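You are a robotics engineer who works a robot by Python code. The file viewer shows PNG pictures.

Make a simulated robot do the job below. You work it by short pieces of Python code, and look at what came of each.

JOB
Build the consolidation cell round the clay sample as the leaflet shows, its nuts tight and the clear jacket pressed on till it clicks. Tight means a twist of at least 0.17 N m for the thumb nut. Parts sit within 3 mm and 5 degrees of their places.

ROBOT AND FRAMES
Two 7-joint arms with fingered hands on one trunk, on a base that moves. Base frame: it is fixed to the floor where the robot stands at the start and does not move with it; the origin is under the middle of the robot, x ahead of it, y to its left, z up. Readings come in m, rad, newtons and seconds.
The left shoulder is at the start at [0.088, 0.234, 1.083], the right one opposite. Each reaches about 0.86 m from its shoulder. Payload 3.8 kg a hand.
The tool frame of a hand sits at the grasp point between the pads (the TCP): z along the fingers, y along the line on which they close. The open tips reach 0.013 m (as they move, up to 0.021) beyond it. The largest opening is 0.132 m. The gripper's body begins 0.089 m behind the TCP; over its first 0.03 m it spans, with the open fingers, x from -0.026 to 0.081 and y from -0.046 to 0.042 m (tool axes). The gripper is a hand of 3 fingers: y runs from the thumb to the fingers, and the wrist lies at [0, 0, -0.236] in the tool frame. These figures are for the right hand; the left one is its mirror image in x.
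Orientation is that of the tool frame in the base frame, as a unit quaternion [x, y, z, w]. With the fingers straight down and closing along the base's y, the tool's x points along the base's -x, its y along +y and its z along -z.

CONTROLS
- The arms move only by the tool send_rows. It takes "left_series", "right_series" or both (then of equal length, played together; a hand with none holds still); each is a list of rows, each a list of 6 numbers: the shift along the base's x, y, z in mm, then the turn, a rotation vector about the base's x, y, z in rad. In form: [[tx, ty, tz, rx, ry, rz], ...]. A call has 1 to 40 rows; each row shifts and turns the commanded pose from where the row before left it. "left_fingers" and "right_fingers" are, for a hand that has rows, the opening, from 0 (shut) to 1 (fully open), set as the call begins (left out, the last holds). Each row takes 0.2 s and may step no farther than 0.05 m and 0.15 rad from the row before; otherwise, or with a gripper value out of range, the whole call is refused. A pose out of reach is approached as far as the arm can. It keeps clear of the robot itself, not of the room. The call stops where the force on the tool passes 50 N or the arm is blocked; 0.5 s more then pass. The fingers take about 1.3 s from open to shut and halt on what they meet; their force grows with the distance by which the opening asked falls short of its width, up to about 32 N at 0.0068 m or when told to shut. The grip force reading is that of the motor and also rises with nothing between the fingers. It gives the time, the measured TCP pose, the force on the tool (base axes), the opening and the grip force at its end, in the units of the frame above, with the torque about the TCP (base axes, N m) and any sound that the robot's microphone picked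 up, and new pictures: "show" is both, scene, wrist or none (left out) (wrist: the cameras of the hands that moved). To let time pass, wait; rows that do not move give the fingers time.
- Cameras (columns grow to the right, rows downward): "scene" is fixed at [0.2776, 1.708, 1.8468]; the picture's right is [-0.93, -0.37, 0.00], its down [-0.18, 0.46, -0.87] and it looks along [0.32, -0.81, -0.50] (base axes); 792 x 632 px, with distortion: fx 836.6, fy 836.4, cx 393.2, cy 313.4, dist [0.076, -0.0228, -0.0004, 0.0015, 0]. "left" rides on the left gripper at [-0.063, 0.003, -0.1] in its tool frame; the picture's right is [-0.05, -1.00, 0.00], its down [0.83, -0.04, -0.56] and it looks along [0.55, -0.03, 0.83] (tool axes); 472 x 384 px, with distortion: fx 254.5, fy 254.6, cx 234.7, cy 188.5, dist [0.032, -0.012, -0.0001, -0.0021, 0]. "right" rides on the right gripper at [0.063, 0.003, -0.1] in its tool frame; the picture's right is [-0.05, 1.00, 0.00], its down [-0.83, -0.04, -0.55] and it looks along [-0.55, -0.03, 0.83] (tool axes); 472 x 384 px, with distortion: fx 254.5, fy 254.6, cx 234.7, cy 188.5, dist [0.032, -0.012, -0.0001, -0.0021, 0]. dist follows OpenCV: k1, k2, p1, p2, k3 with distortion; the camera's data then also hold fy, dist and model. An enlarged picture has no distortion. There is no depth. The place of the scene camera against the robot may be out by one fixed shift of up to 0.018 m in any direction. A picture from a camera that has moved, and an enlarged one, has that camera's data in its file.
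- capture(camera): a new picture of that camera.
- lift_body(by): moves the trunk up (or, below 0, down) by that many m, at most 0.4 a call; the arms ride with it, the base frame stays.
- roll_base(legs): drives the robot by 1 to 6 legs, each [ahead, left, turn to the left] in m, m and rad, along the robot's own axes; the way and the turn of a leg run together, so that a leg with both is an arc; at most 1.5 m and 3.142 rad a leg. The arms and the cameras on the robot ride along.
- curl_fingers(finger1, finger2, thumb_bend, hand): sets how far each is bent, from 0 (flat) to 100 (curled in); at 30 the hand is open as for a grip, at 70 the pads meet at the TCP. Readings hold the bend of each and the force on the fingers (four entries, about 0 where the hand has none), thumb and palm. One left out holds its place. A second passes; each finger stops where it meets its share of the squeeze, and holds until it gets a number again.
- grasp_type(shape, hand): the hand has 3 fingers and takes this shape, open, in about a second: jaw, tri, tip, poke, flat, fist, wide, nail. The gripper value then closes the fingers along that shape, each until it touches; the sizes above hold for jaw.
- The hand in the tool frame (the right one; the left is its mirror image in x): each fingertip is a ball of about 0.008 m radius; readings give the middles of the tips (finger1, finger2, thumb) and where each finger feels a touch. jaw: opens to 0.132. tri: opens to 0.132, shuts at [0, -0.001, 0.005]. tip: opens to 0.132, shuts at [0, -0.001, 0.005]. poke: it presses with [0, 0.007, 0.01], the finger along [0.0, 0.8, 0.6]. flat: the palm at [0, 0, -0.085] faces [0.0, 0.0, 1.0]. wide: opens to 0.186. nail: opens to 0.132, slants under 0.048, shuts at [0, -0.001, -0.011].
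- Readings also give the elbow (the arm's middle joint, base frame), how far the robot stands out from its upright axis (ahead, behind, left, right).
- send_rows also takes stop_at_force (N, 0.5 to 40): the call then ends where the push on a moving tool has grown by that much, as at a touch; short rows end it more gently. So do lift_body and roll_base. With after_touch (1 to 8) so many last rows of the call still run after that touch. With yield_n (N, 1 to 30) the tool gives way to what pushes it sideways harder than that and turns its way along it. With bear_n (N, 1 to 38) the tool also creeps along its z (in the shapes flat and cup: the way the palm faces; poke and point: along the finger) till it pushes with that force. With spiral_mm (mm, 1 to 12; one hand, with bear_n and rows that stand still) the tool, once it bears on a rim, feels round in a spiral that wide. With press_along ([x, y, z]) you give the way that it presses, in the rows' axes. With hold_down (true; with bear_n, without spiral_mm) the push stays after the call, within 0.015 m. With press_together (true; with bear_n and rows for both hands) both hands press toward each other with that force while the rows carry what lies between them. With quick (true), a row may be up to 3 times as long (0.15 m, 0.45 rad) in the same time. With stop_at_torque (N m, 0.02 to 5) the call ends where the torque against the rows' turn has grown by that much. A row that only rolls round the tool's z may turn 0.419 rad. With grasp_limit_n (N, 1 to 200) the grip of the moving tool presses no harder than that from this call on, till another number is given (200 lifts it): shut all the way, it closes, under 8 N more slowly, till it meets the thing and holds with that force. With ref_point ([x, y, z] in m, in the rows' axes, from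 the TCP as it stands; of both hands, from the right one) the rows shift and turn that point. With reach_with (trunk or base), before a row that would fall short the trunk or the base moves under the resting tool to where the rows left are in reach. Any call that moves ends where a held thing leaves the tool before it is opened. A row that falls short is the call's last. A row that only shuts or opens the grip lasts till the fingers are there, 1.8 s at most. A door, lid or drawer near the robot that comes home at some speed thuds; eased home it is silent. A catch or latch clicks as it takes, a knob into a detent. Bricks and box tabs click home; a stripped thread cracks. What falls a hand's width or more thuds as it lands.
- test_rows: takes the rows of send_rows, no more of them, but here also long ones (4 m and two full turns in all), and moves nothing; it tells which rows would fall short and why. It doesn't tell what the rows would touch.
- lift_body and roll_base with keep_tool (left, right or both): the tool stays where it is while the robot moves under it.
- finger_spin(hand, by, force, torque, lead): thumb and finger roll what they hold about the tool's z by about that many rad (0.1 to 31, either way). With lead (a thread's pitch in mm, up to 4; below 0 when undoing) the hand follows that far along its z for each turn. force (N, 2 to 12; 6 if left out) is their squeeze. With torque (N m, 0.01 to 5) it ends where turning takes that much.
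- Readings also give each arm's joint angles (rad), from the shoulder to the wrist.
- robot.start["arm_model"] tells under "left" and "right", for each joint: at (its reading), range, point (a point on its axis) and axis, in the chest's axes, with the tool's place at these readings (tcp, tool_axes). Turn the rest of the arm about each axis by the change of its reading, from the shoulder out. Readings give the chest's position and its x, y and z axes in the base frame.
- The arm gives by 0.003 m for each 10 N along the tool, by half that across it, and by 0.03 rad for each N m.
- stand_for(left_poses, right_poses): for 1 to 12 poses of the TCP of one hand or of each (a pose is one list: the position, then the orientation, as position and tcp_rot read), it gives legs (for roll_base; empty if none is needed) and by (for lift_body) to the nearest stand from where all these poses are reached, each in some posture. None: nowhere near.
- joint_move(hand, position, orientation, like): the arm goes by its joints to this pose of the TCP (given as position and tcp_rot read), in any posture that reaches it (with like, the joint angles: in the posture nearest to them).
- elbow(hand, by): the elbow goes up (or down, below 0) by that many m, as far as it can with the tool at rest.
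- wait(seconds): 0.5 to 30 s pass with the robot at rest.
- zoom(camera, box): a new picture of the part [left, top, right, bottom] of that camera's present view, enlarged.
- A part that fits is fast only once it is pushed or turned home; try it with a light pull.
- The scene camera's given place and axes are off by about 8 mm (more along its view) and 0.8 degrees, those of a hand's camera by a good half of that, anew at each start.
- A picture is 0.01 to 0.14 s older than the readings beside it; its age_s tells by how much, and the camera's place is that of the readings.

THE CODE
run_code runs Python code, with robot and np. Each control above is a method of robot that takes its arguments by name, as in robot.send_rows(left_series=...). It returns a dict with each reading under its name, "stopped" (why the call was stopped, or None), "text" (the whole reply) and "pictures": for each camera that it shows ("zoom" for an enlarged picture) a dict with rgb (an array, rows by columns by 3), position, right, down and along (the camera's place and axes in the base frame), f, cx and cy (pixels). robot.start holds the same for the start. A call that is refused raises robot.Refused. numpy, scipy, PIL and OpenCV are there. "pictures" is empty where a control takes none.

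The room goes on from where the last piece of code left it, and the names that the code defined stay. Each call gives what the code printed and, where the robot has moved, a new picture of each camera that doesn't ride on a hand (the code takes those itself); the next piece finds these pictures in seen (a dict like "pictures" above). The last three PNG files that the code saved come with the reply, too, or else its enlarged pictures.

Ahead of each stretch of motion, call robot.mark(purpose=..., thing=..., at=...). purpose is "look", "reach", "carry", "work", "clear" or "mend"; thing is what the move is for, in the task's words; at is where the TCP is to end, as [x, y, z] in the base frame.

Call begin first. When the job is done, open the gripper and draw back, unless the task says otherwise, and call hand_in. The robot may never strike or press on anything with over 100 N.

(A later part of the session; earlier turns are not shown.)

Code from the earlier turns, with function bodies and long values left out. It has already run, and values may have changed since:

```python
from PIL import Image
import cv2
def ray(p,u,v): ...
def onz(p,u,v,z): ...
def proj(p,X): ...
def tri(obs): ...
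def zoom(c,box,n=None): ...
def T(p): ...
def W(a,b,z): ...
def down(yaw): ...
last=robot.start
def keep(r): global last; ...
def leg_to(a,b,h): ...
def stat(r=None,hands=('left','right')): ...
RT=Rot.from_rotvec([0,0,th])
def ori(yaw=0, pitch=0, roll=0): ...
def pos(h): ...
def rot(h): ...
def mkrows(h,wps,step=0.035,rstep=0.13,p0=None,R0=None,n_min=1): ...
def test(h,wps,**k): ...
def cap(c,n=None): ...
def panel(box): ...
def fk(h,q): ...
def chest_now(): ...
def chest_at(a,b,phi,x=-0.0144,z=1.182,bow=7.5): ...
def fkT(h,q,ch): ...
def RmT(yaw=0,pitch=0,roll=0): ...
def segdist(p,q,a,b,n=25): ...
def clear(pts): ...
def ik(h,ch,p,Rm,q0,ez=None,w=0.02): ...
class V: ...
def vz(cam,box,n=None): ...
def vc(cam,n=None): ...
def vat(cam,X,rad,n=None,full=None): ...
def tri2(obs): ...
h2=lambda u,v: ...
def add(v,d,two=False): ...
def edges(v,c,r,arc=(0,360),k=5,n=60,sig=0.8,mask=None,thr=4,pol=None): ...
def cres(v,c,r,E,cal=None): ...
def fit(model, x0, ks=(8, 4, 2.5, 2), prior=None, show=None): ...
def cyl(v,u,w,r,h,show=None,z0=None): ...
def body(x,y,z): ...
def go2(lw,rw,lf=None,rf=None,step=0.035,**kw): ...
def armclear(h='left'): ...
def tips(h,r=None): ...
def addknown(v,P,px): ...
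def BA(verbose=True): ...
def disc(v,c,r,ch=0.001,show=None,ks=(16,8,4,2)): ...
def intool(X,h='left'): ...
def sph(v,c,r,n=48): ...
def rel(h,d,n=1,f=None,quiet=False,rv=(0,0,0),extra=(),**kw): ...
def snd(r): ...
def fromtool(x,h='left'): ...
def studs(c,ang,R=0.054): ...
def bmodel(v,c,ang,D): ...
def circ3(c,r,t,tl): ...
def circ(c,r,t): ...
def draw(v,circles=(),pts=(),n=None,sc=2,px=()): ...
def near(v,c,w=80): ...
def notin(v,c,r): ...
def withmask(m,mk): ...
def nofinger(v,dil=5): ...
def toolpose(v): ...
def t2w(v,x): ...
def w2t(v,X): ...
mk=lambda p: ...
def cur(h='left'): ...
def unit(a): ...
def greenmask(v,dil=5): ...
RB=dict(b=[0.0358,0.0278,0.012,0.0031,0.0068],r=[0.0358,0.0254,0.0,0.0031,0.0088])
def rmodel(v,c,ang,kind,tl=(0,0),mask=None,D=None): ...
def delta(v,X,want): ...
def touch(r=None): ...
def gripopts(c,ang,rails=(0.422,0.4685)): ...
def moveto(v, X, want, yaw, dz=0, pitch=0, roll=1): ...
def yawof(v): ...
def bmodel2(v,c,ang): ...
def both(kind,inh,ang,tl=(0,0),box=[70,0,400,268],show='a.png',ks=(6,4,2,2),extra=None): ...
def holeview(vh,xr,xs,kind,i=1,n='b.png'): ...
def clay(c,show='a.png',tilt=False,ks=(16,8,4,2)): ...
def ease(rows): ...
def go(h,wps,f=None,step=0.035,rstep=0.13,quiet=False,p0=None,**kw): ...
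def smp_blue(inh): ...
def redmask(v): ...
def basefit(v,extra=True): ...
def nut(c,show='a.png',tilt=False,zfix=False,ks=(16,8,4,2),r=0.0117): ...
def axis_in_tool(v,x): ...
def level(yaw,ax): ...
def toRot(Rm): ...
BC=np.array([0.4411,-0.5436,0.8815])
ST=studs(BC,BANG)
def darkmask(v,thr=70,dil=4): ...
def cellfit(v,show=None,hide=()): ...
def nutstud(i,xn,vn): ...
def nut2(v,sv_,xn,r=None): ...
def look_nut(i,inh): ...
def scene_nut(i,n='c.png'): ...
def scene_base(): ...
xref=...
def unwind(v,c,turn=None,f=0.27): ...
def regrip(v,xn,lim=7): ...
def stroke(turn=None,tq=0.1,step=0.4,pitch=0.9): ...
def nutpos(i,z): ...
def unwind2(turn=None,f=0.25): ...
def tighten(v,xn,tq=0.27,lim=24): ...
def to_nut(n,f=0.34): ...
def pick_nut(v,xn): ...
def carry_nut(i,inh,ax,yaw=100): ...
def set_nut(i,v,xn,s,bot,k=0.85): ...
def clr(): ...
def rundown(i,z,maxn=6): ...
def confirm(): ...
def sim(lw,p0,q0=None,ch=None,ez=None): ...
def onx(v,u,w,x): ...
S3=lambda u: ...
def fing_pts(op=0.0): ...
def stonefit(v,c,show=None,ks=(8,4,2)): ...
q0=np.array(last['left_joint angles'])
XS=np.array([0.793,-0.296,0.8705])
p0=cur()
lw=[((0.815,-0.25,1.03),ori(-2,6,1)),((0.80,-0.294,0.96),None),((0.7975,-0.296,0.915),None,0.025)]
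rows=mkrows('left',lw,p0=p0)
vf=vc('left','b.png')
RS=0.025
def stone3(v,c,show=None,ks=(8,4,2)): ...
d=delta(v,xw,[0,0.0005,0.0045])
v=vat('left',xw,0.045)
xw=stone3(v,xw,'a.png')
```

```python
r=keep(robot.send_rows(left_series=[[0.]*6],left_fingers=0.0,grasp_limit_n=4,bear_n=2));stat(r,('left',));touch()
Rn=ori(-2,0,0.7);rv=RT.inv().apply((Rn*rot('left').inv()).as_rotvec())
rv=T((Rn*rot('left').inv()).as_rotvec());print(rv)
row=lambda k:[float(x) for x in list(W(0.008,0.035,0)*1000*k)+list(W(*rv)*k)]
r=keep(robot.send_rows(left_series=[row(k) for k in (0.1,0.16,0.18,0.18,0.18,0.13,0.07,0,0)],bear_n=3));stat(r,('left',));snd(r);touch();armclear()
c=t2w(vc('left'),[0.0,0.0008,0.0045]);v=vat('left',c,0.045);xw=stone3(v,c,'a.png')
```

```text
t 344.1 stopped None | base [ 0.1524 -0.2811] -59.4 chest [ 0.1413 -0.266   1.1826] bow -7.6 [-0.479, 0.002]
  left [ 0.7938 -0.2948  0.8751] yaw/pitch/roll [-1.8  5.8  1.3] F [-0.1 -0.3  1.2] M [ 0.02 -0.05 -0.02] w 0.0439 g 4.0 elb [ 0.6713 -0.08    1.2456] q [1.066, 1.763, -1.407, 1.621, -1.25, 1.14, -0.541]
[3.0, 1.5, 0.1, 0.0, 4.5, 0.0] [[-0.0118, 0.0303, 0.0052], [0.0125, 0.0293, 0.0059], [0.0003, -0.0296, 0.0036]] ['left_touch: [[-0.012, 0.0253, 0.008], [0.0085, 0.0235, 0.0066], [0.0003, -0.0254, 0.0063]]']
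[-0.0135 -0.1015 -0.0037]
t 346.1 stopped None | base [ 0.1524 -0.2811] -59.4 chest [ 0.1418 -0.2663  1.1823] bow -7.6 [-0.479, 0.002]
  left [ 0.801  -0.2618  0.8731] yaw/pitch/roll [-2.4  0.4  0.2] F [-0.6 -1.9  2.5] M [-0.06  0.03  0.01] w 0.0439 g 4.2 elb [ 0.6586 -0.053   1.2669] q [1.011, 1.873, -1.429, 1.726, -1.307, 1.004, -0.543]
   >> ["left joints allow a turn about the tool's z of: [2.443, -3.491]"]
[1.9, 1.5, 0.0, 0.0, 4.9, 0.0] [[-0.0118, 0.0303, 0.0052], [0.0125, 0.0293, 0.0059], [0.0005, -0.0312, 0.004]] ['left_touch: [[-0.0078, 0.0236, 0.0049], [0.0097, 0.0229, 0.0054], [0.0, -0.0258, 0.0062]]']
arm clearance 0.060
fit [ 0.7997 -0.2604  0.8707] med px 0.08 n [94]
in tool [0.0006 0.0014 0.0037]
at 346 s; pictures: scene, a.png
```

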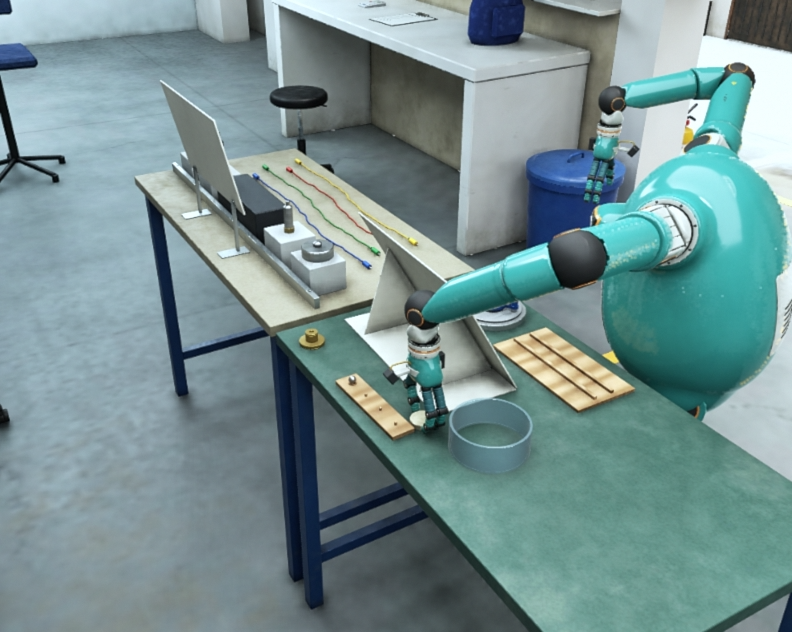

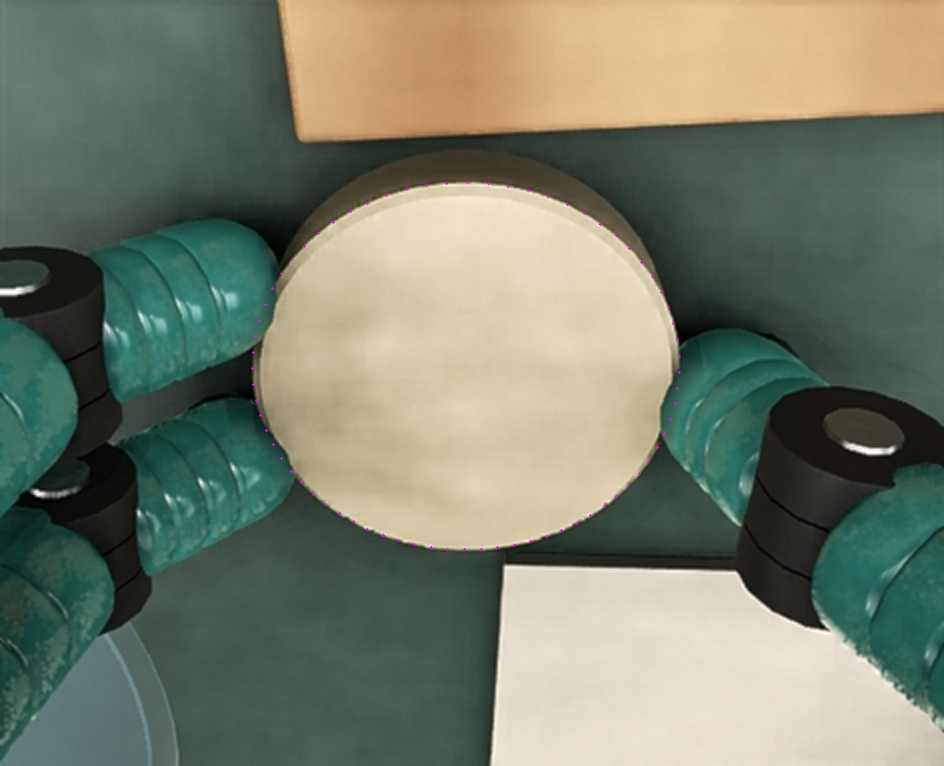

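```python
Rn=ori(-2,0,1.2);rv=T((Rn*rot('left').inv()).as_rotvec());rv[2]=0
r=keep(robot.send_rows(left_series=[[0,0,0]+[float(x) for x in W(*rv)],[0.]*6,[0.]*6],left_fingers=0.0,grasp_limit_n=6,bear_n=4));stat(r,('left',));touch()
def stonefit(v,c,show=None,ks=(8,4,2)):
    x=fit(lambda x:[(v,(x[0],x[1],x[2]-0.001,x[3],x[4]),RS,dict(n=140,mask=nofinger(v)))],list(c[:3])+[0,0],ks=ks,show=show);print('in tool',w2t(v,x[:3]),axis_in_tool(v,x));return x
def held(show=None):
    c=t2w(vc('left'),[0.0005,0.001,0.004]);v=vat('left',c,0.04);return v,stonefit(v,c,show)
v,xw=held()
robot.mark(purpose='carry',thing='top porous stone',at=list(W(BC[0],BC[1],0.932)))
r=keep(robot.send_rows(left_series=[[0,0,4.,0,0,0]]*3));stat(r,('left',));touch()
v,xw=held()
r=keep(robot.wait(seconds=3));stat(r,('left',));touch()
v,xw=held('a.png')
```

```text
t 347.0 stopped None | base [ 0.1524 -0.2811] -59.4 chest [ 0.1417 -0.2663  1.1823] bow -7.6 [-0.479, 0.002]
  left [ 0.8011 -0.2618  0.8735] yaw/pitch/roll [-2.4 -0.2  1. ] F [-0.9 -1.6  4.7] M [-0.12  0.05  0.01] w 0.0421 g 6.3 elb [ 0.6586 -0.053   1.2669] q [1.014, 1.871, -1.426, 1.737, -1.337, 1.014, -0.517]
[2.9, 2.2, 0.0, 0.1, 8.7, 0.1] [[-0.0122, 0.0292, 0.0056], [0.0125, 0.0293, 0.0059], [-0.0002, -0.0306, 0.0043]] ['left_touch: [[-0.0105, 0.0222, 0.0045], [0.0093, 0.0228, 0.0055], [0.0006, -0.0283, 0.0075]]']
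fit [ 0.7996 -0.2596  0.8711 -0.0019 -0.0003] med px 0.08 n [110]
in tool [0.0006 0.0015 0.0041] [-0.0046  0.0193 -0.9998]
t 348.1 stopped None | base [ 0.1524 -0.2811] -59.4 chest [ 0.1422 -0.2662  1.1823] bow -7.6 [-0.479, 0.002]
  left [ 0.8004 -0.2611  0.8842] yaw/pitch/roll [-2.5 -0.2  1.3] F [-0.3  1.2  0. ] M [0.   0.   0.01] w 0.0415 g 6.0 elb [ 0.6549 -0.05    1.271 ] q [1.025, 1.885, -1.41, 1.744, -1.333, 1.044, -0.515]
[3.4, 2.1, 0.0, 0.0, 5.2, 0.0] [[-0.0122, 0.0292, 0.0056], [0.0125, 0.0293, 0.0059], [-0.0002, -0.0306, 0.0043]] ['left_touch: [[-0.0105, 0.0236, 0.0052], [0.0091, 0.0231, 0.0051], [0.0013, -0.0222, 0.0048]]']
fit [ 0.8003 -0.26    0.8789  0.0265  0.006 ] med px 0.11 n [105]
in tool [0.0006 0.0016 0.0045] [ 0.0217  0.0152 -0.9996]
t 351.1 stopped None | base [ 0.1524 -0.2811] -59.4 chest [ 0.1421 -0.2662  1.1823] bow -7.6 [-0.479, 0.002]
  left [ 0.8004 -0.2611  0.8842] yaw/pitch/roll [-2.5 -0.2  1.3] F [-0.7 -0.1 -0.1] M [-0.04 -0.01  0.02] w 0.0415 g 6.0 elb [ 0.6549 -0.05    1.271 ] q [1.025, 1.885, -1.41, 1.744, -1.333, 1.044, -0.515]
[3.4, 2.1, 0.0, 0.0, 5.2, 0.1] [[-0.0122, 0.0292, 0.0056], [0.0125, 0.0293, 0.0059], [-0.0002, -0.0306, 0.0043]] ['left_touch: [[-0.0093, 0.0242, 0.004], [0.0091, 0.0227, 0.0048], [0.0016, -0.0236, 0.004]]']
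fit [ 0.8002 -0.26    0.8788  0.0265  0.0055] med px 0.12 n [101]
in tool [0.0006 0.0016 0.0045] [ 0.0218  0.0157 -0.9996]
at 351 s; pictures: scene, a.png
```

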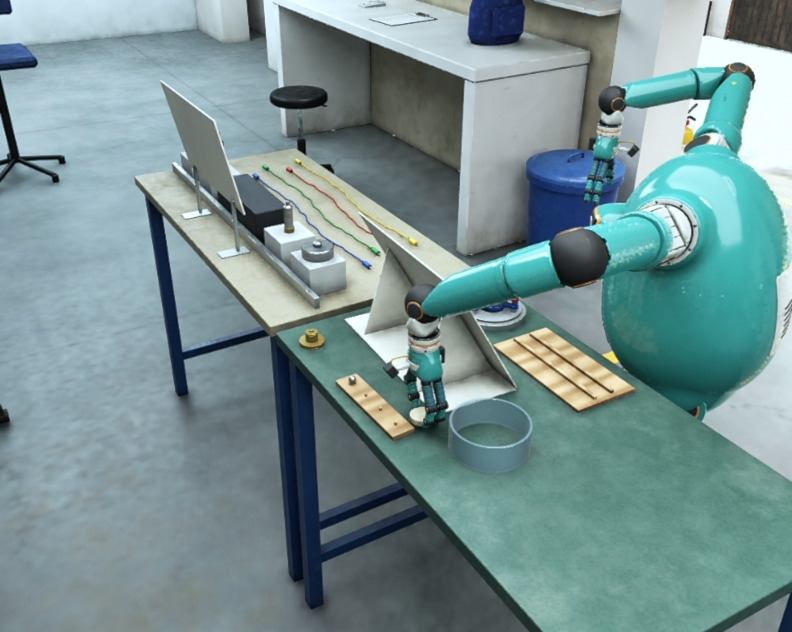

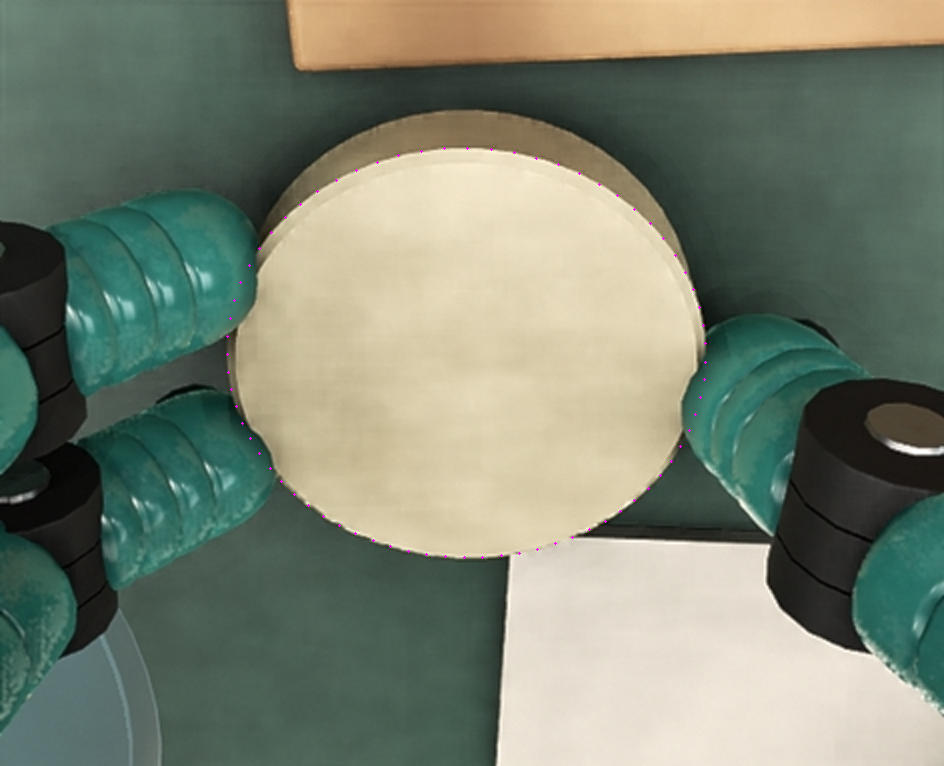

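```python
r=keep(robot.send_rows(left_series=[[float(x) for x in list(W(0.004*k,0.004*k,0.07*k)*1000)]+[0,0,0] for k in (0.06,0.12,0.18,0.2,0.2,0.15,0.09)]));stat(r,('left',));touch()
v,xw=held('a.png')
```

```text
t 352.8 stopped None | base [ 0.1524 -0.2811] -59.4 chest [ 0.1421 -0.2662  1.1823] bow -7.6 [-0.479, 0.002]
  left [ 0.8043 -0.2552  0.9562] yaw/pitch/roll [-2.5 -0.2  1.3] F [-0.5  0.2  0.5] M [ 0.04 -0.03  0.  ] w 0.0415 g 5.6 elb [ 0.6381 -0.0314  1.2905] q [1.086, 1.984, -1.312, 1.756, -1.267, 1.215, -0.564]
[3.3, 2.2, 0.0, 0.0, 5.3, 0.0] [[-0.0122, 0.0292, 0.0056], [0.0125, 0.0293, 0.0059], [-0.0002, -0.0306, 0.0043]] ['left_touch: [[-0.0106, 0.0249, 0.0041], [0.0087, 0.0224, 0.0049], [0.0006, -0.0224, 0.0042]]']
fit [ 0.8038 -0.2541  0.9507  0.0237  0.0092] med px 0.11 n [100]
in tool [0.0006 0.0016 0.0045] [ 0.0194  0.0139 -0.9997]
at 353 s; pictures: scene, a.png
```

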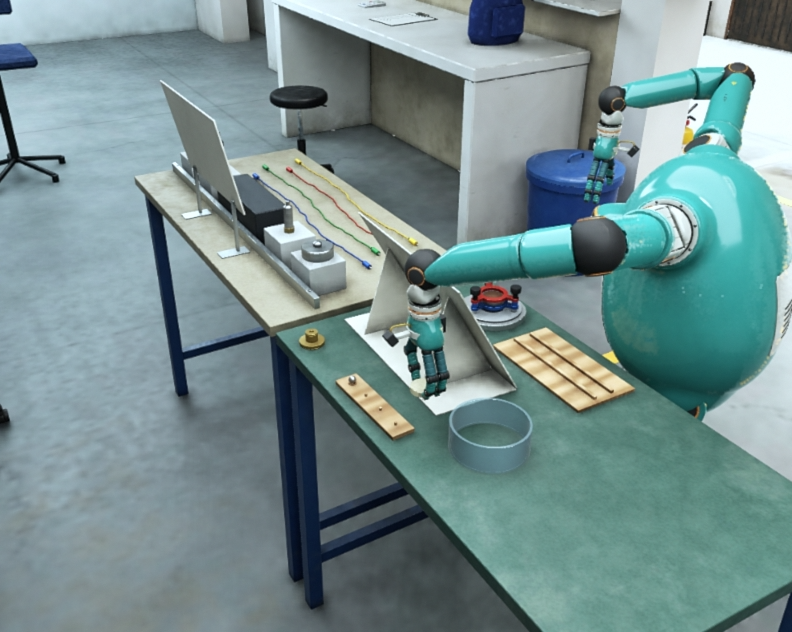

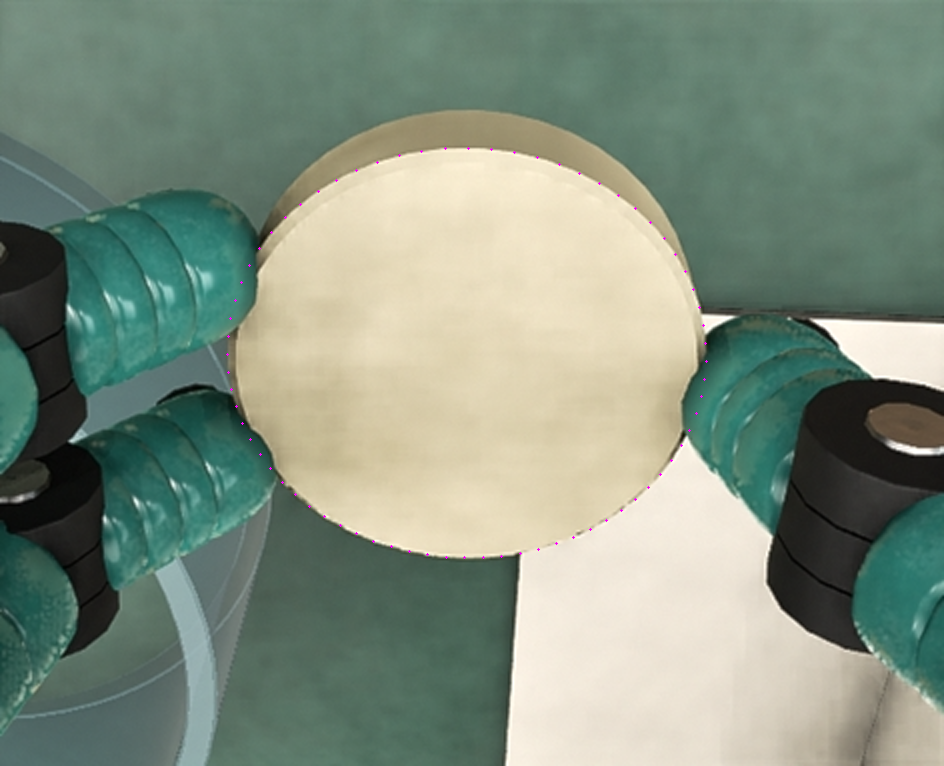

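```python
from scipy.interpolate import CubicSpline,PchipInterpolator
def smooth(pts,R1=None,vmax=0.032,p0=None,R0=None,rspan=(0.1,0.8),ramp=3,n=None,h='left'):
    P=np.array([cur() if p0 is None else p0]+[np.array(p,float) for p in pts]);s=np.r_[0,np.cumsum(np.linalg.norm(np.diff(P,axis=0),axis=1))]
    cs=PchipInterpolator(s,P);ss=np.linspace(0,s[-1],600);Q=cs(ss);L=np.r_[0,np.cumsum(np.linalg.norm(np.diff(Q,axis=0),axis=1))]
    n=n or int(np.ceil(L[-1]/vmax))+ramp
    w=np.ones(n)
    for i in range(min(ramp,n//2)): w[i]=w[-1-i]=(i+0.7)/(ramp+0.7)
    u=np.r_[0,np.cumsum(w)]/w.sum();X=np.stack([np.interp(u*L[-1],L,Q[:,k]) for k in range(3)],1)
    R0=R0 or rot(h);rv=np.zeros(3) if R1 is None else (R1 if isinstance(R1,np.ndarray) else (R1*R0.inv()).as_rotvec())
    t=np.clip((u-rspan[0])/(rspan[1]-rspan[0]),0,1);t=t*t*(3-2*t)*0.5+t*0.5
    return [[float(x) for x in list(W(*(X[i+1]-X[i]))*1000)+list(rv*(t[i+1]-t[i]))] for i in range(n)],X
inh=w2t(v,xw[:3]);ax=axis_in_tool(v,xw)
axm=np.array([0.012,0.015,-1.]);axm/=np.linalg.norm(axm)
Rm=level(-3.6,axm);tp=np.array([BC[0]-0.0001,BC[1]-0.0004,0.949])-Rm@inh
rows,X=smooth([(0.806,-0.25,1.06),(0.775,-0.265,1.17),(0.70,-0.33,1.195),(0.60,-0.42,1.17),(tp[0]+0.03,tp[1]+0.028,1.07),(tp[0],tp[1],0.995),tp],toRot(Rm))
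print(len(rows),robot.test_rows(left_series=rows)['text'].split('\n')[0]);print(X.round(3)[3:16])
r=keep(robot.send_rows(left_series=rows));stat(r,('left',));snd(r);touch();armclear()
vf=vc('left');Image.fromarray(cv2.resize(vf.rgb,None,fx=3,fy=3,interpolation=cv2.INTER_CUBIC)).save('b.png')
v=vat('left',[BC[0],BC[1],0.925],0.055,full=vf)
xw=stonefit(v,t2w(v,inh),'a.png')
```

```text
28 every row is in reach
[[ 0.806 -0.251  0.999]
 [ 0.806 -0.25   1.031]
 [ 0.806 -0.25   1.062]
 [ 0.803 -0.251  1.094]
 [ 0.796 -0.254  1.124]
 [ 0.785 -0.26   1.154]
 [ 0.767 -0.271  1.176]
 [ 0.744 -0.29   1.187]
 [ 0.721 -0.311  1.193]
 [ 0.698 -0.332  1.195]
 [ 0.674 -0.353  1.193]
 [ 0.652 -0.374  1.188]
 [ 0.629 -0.395  1.18 ]]
t 358.7 stopped None | base [ 0.1524 -0.2811] -59.4 chest [ 0.142  -0.265   1.1821] bow -7.3 [-0.479, 0.002]
  left [ 0.4413 -0.5472  0.952 ] yaw/pitch/roll [-3.4  0.6  1.1] F [ 0.4  0.7 -0.5] M [ 0.   -0.02 -0.01] w 0.0416 g 6.5 elb [ 0.6547 -0.3372  1.1937] q [1.466, 0.934, -1.208, 2.032, -1.564, 1.567, 0.812]
   >> ["left joints allow a turn about the tool's z of: [3.665, -2.094]"]
[2.9, 2.2, 0.0, 0.1, 5.0, 0.1] [[-0.0122, 0.0292, 0.0056], [0.0121, 0.0277, 0.0057], [-0.0002, -0.0306, 0.0043]] ['left_touch: [[-0.0102, 0.0232, 0.0057], [0.0087, 0.0231, 0.0044], [0.0003, -0.0237, 0.0038]]']
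arm clearance 0.102
fit [ 0.441  -0.5469  0.948   0.0071  0.0073] med px 0.07 n [97]
in tool [0.0004 0.0015 0.0045] [ 0.0148  0.0123 -0.9998]
at 359 s; pictures: scene, b.png, a.png
```

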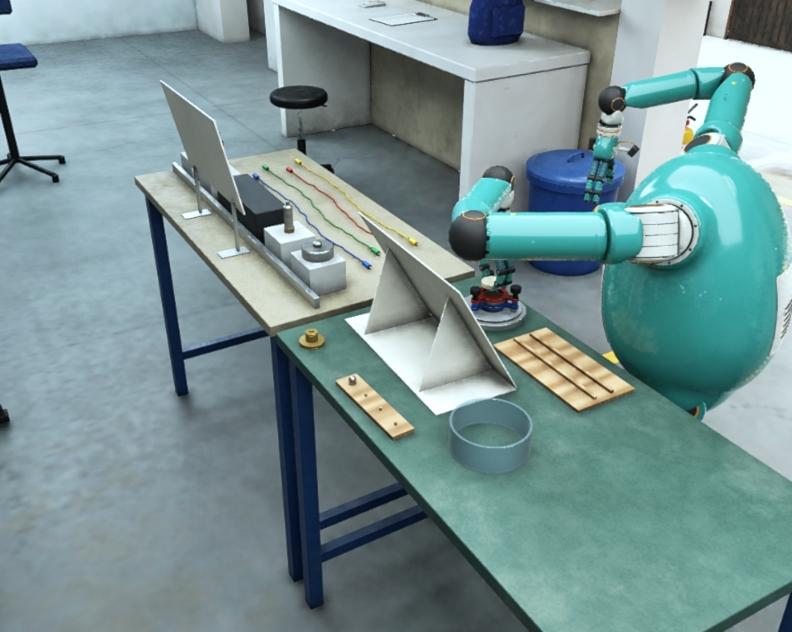

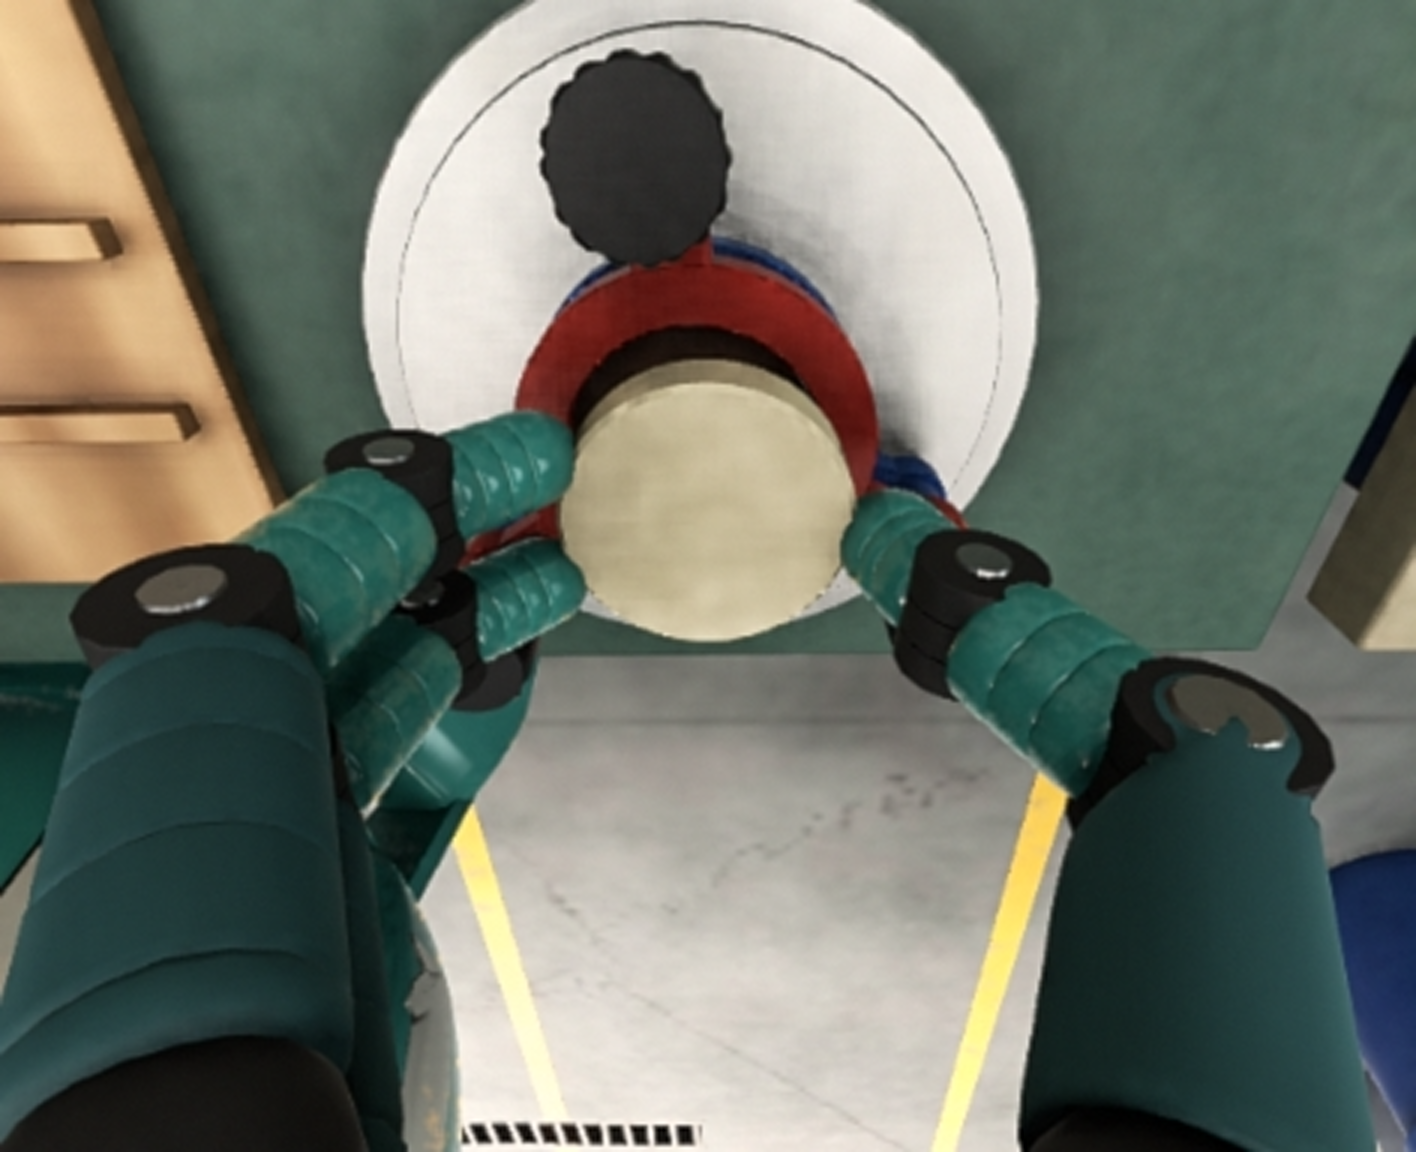

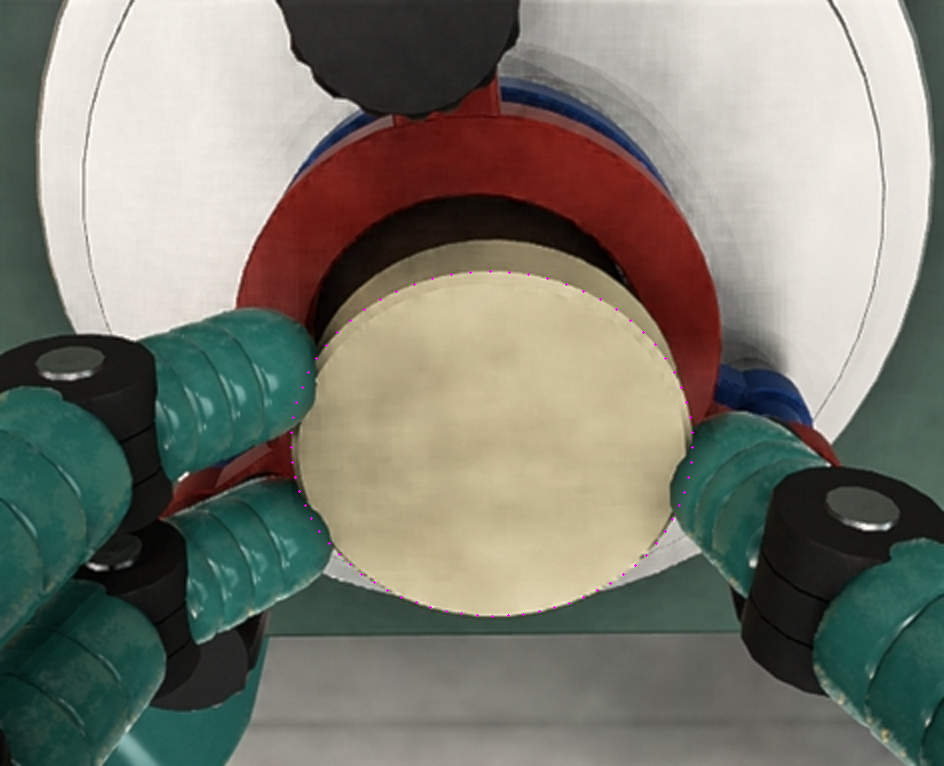

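```python
def look2(show=None):
    v=vz('left',[105,0,365,212]);c=t2w(v,inh)
    v2=vat('left',c-[0,0,0.008],0.042)
    xw=stonefit(v2,t2w(v2,inh))
    hide=[(list(xw[:3]),RS),([xw[0],xw[1],xw[2]-0.01],RS),([ST[0][0],ST[0][1],0.9457],0.013)]
    xc=cellfit(v,show=None,hide=hide)
    nf=nofinger(v2);hs=[notin(v2,c,r) for c,r in hide];m0=lambda p: nf(p) and all(h(p) for h in hs)
    c0=[xc[0]+xc[3],xc[1]+xc[4],xc[2]+0.0368]
    xr=fit(lambda x:[(v2,x[:3],RB['r'][0],dict(n=160,mask=m0,arc=(-100,100))),(v2,x[:3],RB['r'][1],dict(n=160,mask=m0,arc=(-100,100)))],c0,ks=(6,4,2,2),show=show)
    print('ring(cell)-stone',(np.array(c0)-xw[:3])*1000,'ring(alone)-stone',(xr-xw[:3])*1000,'cam',v.o,v2.o)
    return v2,xw,np.array(c0),xr
v,xw,c0,xr=look2('a.png')
```

```text
fit [ 0.4408 -0.547   0.9477  0.003   0.003 ] med px 0.11 n [98]
in tool [0.0006 0.0014 0.0048] [ 0.011   0.0168 -0.9998]
fit [ 0.4405 -0.5438  0.8821 -0.     -0.0004] med px 0.25 n [43, 38, 22, 29, 0, 4, 1]
fit [ 0.4409 -0.5442  0.9201] med px 0.25 n [90, 104]
ring(cell)-stone [ -0.3384   2.836  -28.7444] ring(alone)-stone [  0.0304   2.7595 -27.5953] cam [ 0.5049 -0.5502  1.0521] [ 0.5049 -0.5502  1.0521]
at 359 s; pictures: a.png
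```

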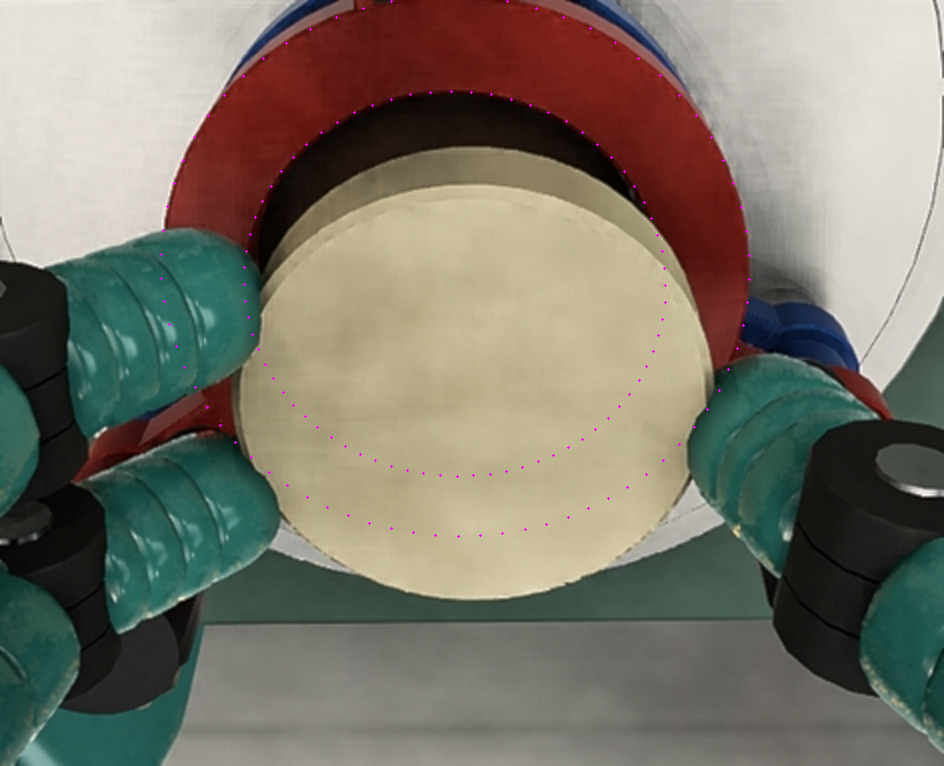

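```python
r=rel('left',(-0.0002,0.0028,-0.004),n=1,extra=[(0,0,-0.004),(0,0,-0.004),(0,0,-0.002)],stop_at_force=3);touch()
v,xw,c0,xr=look2('a.png');armclear()
vat('scene',[BC[0],BC[1],0.93],0.05,'b.png')
```

```text
t 359.8 stopped None | base [ 0.1524 -0.2811] -59.4 chest [ 0.1421 -0.2649  1.1821] bow -7.3 [-0.479, 0.002]
  left [ 0.4417 -0.5443  0.9392] yaw/pitch/roll [-3.4  0.6  1.1] F [-0.1  0.4 -0.1] M [0.   0.   0.01] w 0.0416 g 5.8 elb [ 0.6521 -0.3366  1.1836] q [1.443, 0.932, -1.222, 2.04, -1.593, 1.55, 0.817]
   >> ["left joints allow a turn about the tool's z of: [3.665, -2.094]"]
[3.0, 2.2, 0.0, 0.0, 5.0, 0.1] [[-0.0122, 0.0292, 0.0056], [0.0121, 0.0277, 0.0057], [-0.0002, -0.0306, 0.0043]] ['left_touch: [[-0.0098, 0.0228, 0.0056], [0.0087, 0.0232, 0.0055], [0.0, -0.0242, 0.004]]']
fit [ 0.442  -0.5438  0.9347  0.0129  0.0023] med px 0.16 n [109]
in tool [0.0004 0.0015 0.0046] [ 0.0214  0.0158 -0.9996]
fit [ 0.4415 -0.5437  0.8815  0.0005 -0.0004] med px 0.27 n [50, 39, 27, 9, 0, 0, 8]
fit [ 0.442  -0.5441  0.9198] med px 0.26 n [79, 91]
ring(cell)-stone [ -0.0278  -0.3187 -16.4335] ring(alone)-stone [  0.0086  -0.2757 -14.9794] cam [ 0.5059 -0.547   1.0389] [ 0.5059 -0.547   1.0389]
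arm clearance 0.097
at 360 s; pictures: scene, a.png, b.png
```

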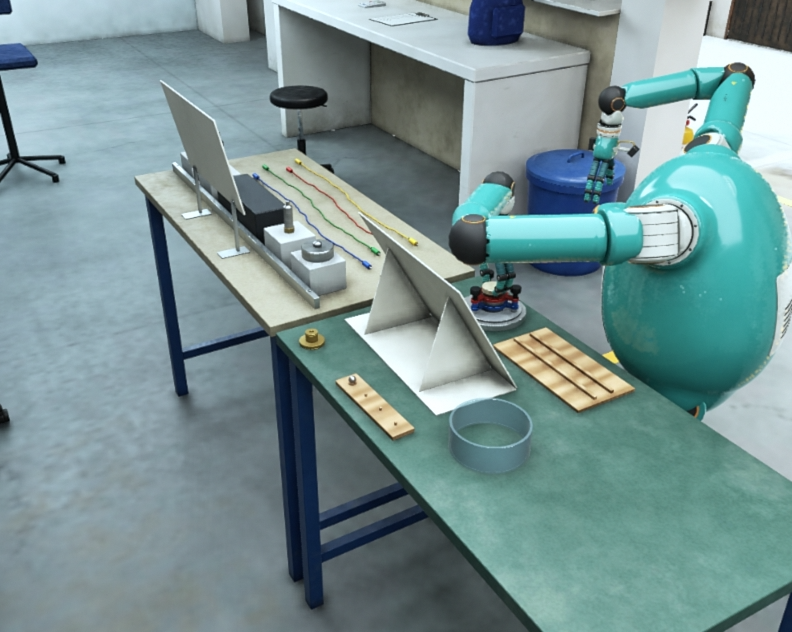

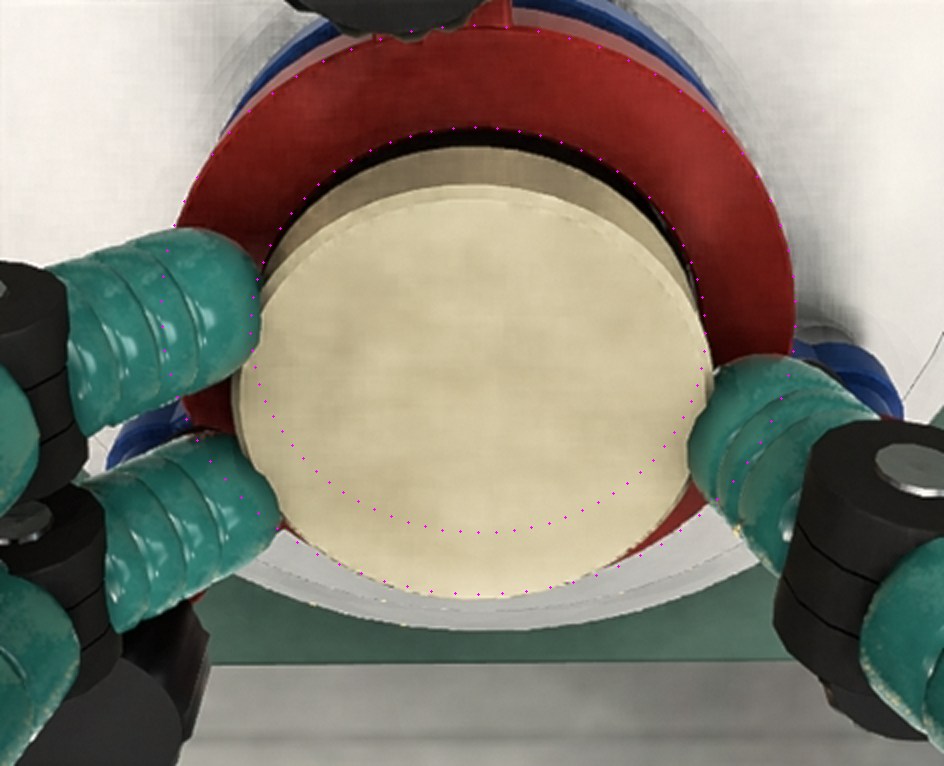

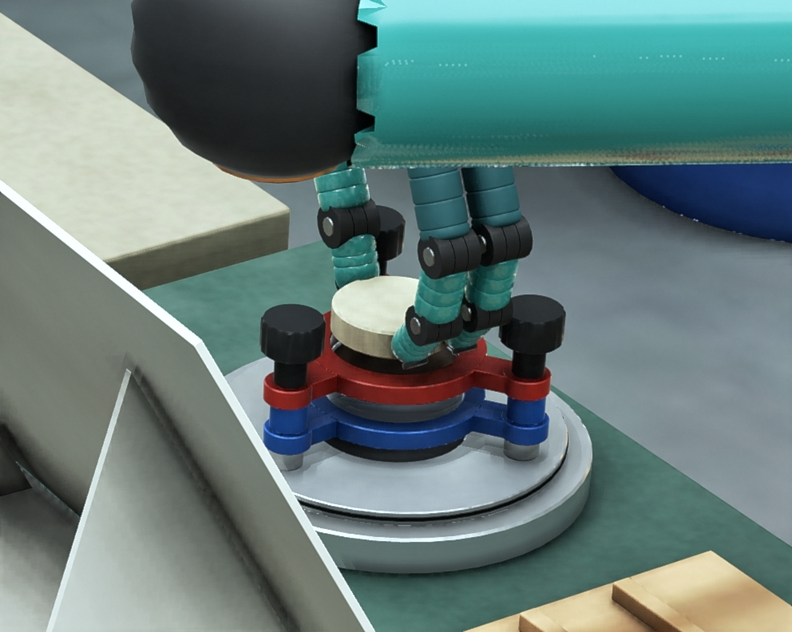

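```python
vs=vat('scene',[BC[0],BC[1],0.92],0.05)
nfs=nofinger(vs)
im=vs.rgb.astype(int);red=cv2.dilate((im[...,0]-im[...,1]>45).astype(np.uint8),np.ones((5,5),np.uint8))
xs=scene_base();print(xs,xref)
xrs=fit(lambda x:[(vs,(x[0],x[1],xr[2]-0.001),RB['r'][0],dict(n=60,arc=(35,100),mask=nfs)),(vs,(x[0],x[1],xr[2]-0.001),RB['r'][1],dict(n=60,arc=(15,75),mask=nfs))]+[(vs,(x[0]+s[0]-BC[0],x[1]+s[1]-BC[1],xr[2]-0.001),RB['r'][4],dict(n=40,arc=(-30,150),mask=nfs)) for s in ST[:2]],xr[:2],ks=(5,3,2),show='a.png')
xss=fit(lambda x:[(vs,(x[0],x[1],xw[2]-0.0015),RS,dict(n=60,arc=(-110,20),mask=nfs)),(vs,(x[0],x[1],xw[2]-0.0095),RS,dict(n=60,arc=(-20,60),mask=nfs))],xw[:2],ks=(5,3,2),show='b.png')
print((xrs-xss)*1000,'lateral',np.dot(xrs-xss,[-0.874,0.488])*1000)
```

```text
fit [ 0.4427 -0.5409] med px 0.28 n [60, 50]
(<V object at 0x7fc998a46a40>, array([ 0.4427, -0.5409])) [ 0.4424 -0.5407]
fit [ 0.4421 -0.5433] med px 0.33 n [60, 60, 29, 32]
fit [ 0.4423 -0.5431] med px 0.11 n [1, 55]
[-0.2416 -0.1071] lateral 0.15891088256866837
at 360 s; pictures: a.png, b.png
```

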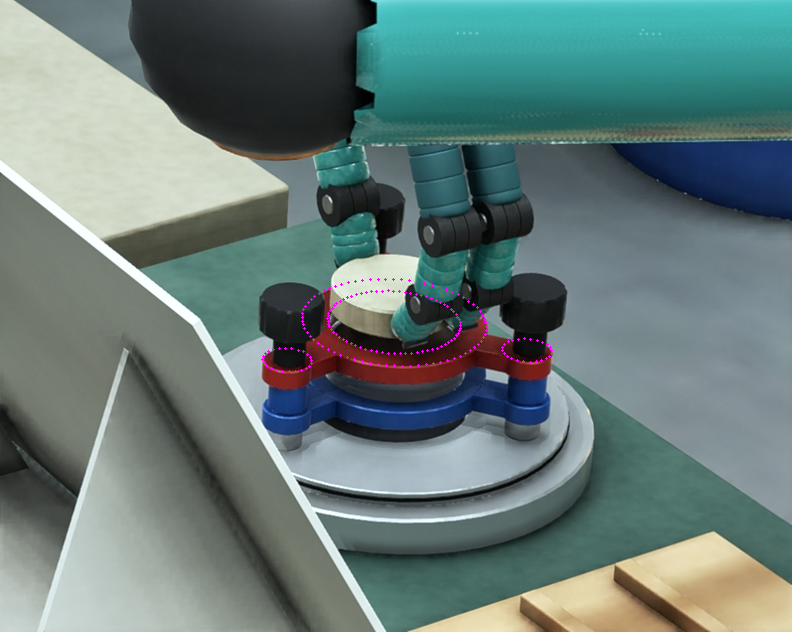

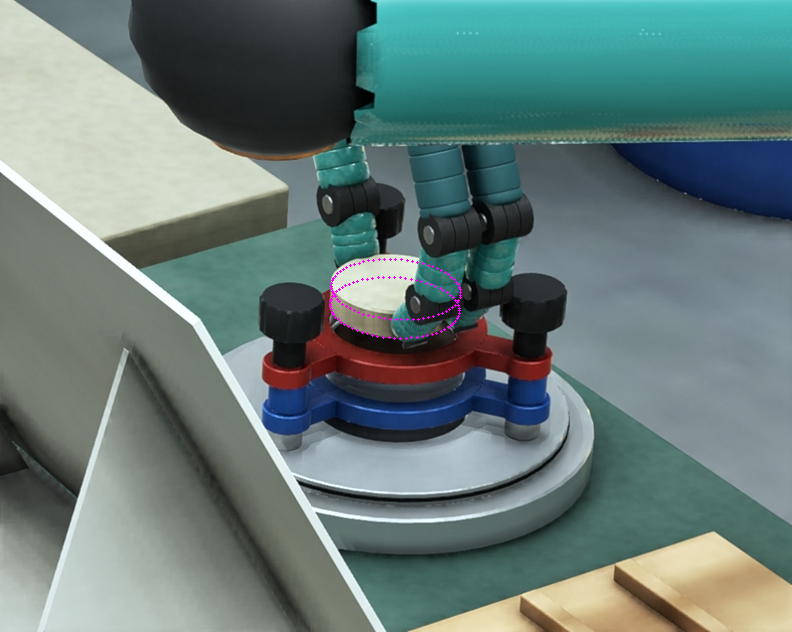

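```python
r=rel('left',(-0.0001,-0.0003,-0.002),n=1,extra=[(0,0,-0.0012)]*6,stop_at_force=2);touch()
v,xw,c0,xr=look2('a.png')
vat('scene',[BC[0],BC[1],0.92],0.05,'b.png')
```

```text
t 361.7 stopped stopped in row 7 (left hand): the force on the tool changed by as much as was asked; the commanded pose now lies on the row's line, as far along as the tool got | base [ 0.1524 -0.2811] -59.4 chest [ 0.1419 -0.2648  1.1821] bow -7.3 [-0.48, 0.001]
  left [ 0.4414 -0.5436  0.9337] yaw/pitch/roll [-3.2  0.7  1. ] F [0.8 0.9 3.1] M [-0.03  0.02 -0.04] w 0.032 g 5.5 elb [ 0.6519 -0.3344  1.1803] q [1.433, 0.929, -1.227, 2.04, -1.607, 1.543, 0.817]
   >> ["left joints allow a turn about the tool's z of: [3.665, -2.094]", "stopped in row 7 (left hand): the force on the tool changed by as much as was asked; the commanded pose now lies on the row's line, as far along as the tool got"]
[2.0, 1.2, 0.0, 0.0, 3.7, 0.1] [[-0.0121, 0.0236, 0.0055], [0.0117, 0.0248, 0.0053], [-0.0002, -0.0221, 0.0038]] ['left_touch: [[-0.0092, 0.0226, 0.0132], [0.0068, 0.0233, 0.0145], [0.0014, -0.0227, 0.0125]]']
fit [ 0.4439 -0.5437  0.9321 -0.0484  0.0067] med px 0.39 n [40]
in tool [-0.0011  0.0018  0.001 ] [-0.0403  0.0141 -0.9991]
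fit [ 0.4431 -0.5436  0.8814 -0.0002 -0.0003] med px 0.23 n [42, 26, 29, 0, 0, 3, 2]
fit [ 0.4429 -0.544   0.9185] med px 0.12 n [100, 0]
ring(cell)-stone [ -1.0678  -0.2689 -13.9062] ring(alone)-stone [ -1.0372  -0.2947 -13.6376] cam [ 0.5062 -0.5469  1.0328] [ 0.5062 -0.5469  1.0328]
at 362 s; pictures: scene, a.png, b.png
```

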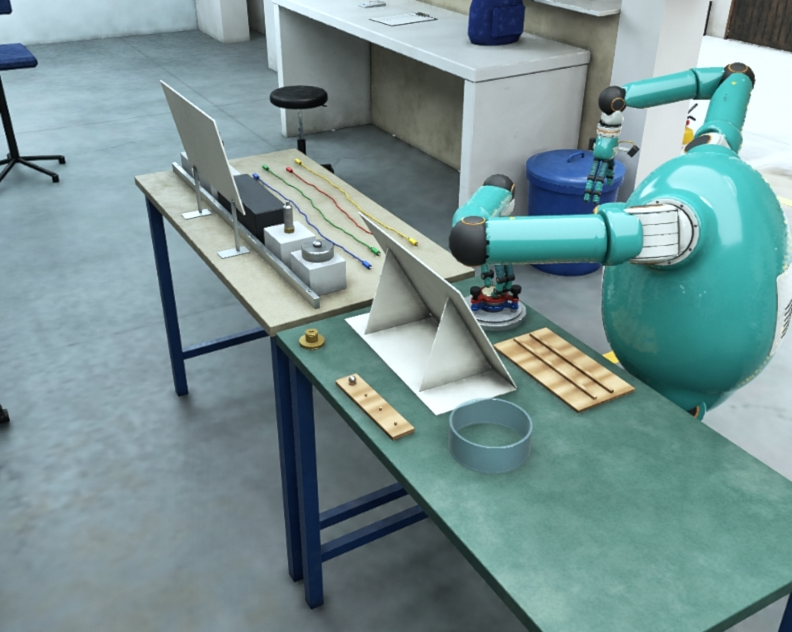

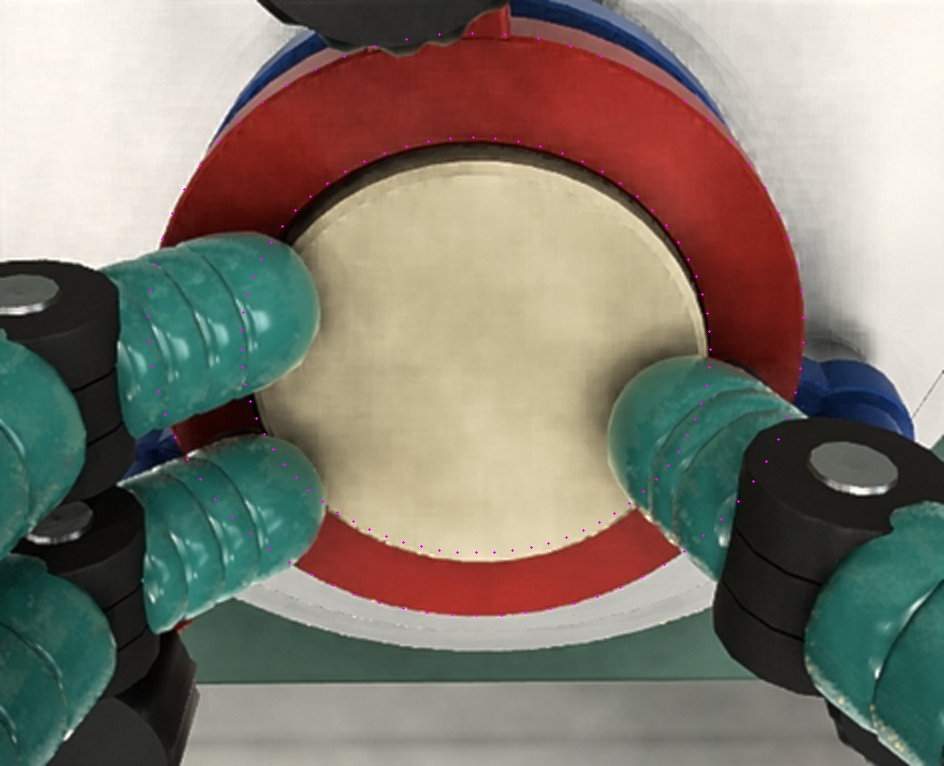

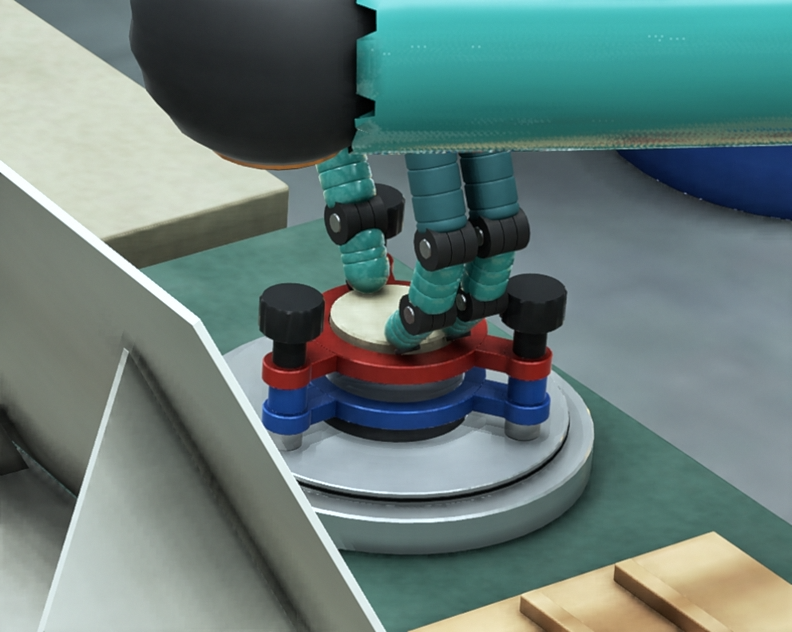

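```python
xw=stonefit(v,[xr[0],xr[1],xr[2]+0.003],'a.png',ks=(12,8,4,2))
nf=nofinger(v)
xr=fit(lambda x:[(v,x[:3],RB['r'][0],dict(n=160,mask=nf)),(v,x[:3],RB['r'][1],dict(n=160,mask=nf,arc=(-60,60)))],xr,ks=(6,4,2,2))
print((xw[:3]-xr)*1000,np.degrees(xw[3:]))
vs=vat('scene',[BC[0],BC[1],0.92],0.03,'b.png')
print(scene_base()[1],xref)
```

```text
fit [ 0.4415 -0.5444  0.9203  0.0006  0.0025] med px 0.10 n [91]
in tool [0.0011 0.0007 0.0129] [ 0.0087  0.0153 -0.9998]
fit [ 0.4425 -0.544   0.9181] med px 0.11 n [73, 151]
[-0.9811 -0.4115  2.1452] [0.0317 0.1412]
fit [ 0.4426 -0.5409] med px 0.28 n [60, 50]
[ 0.4426 -0.5409] [ 0.4424 -0.5407]
at 362 s; pictures: a.png, b.png
```

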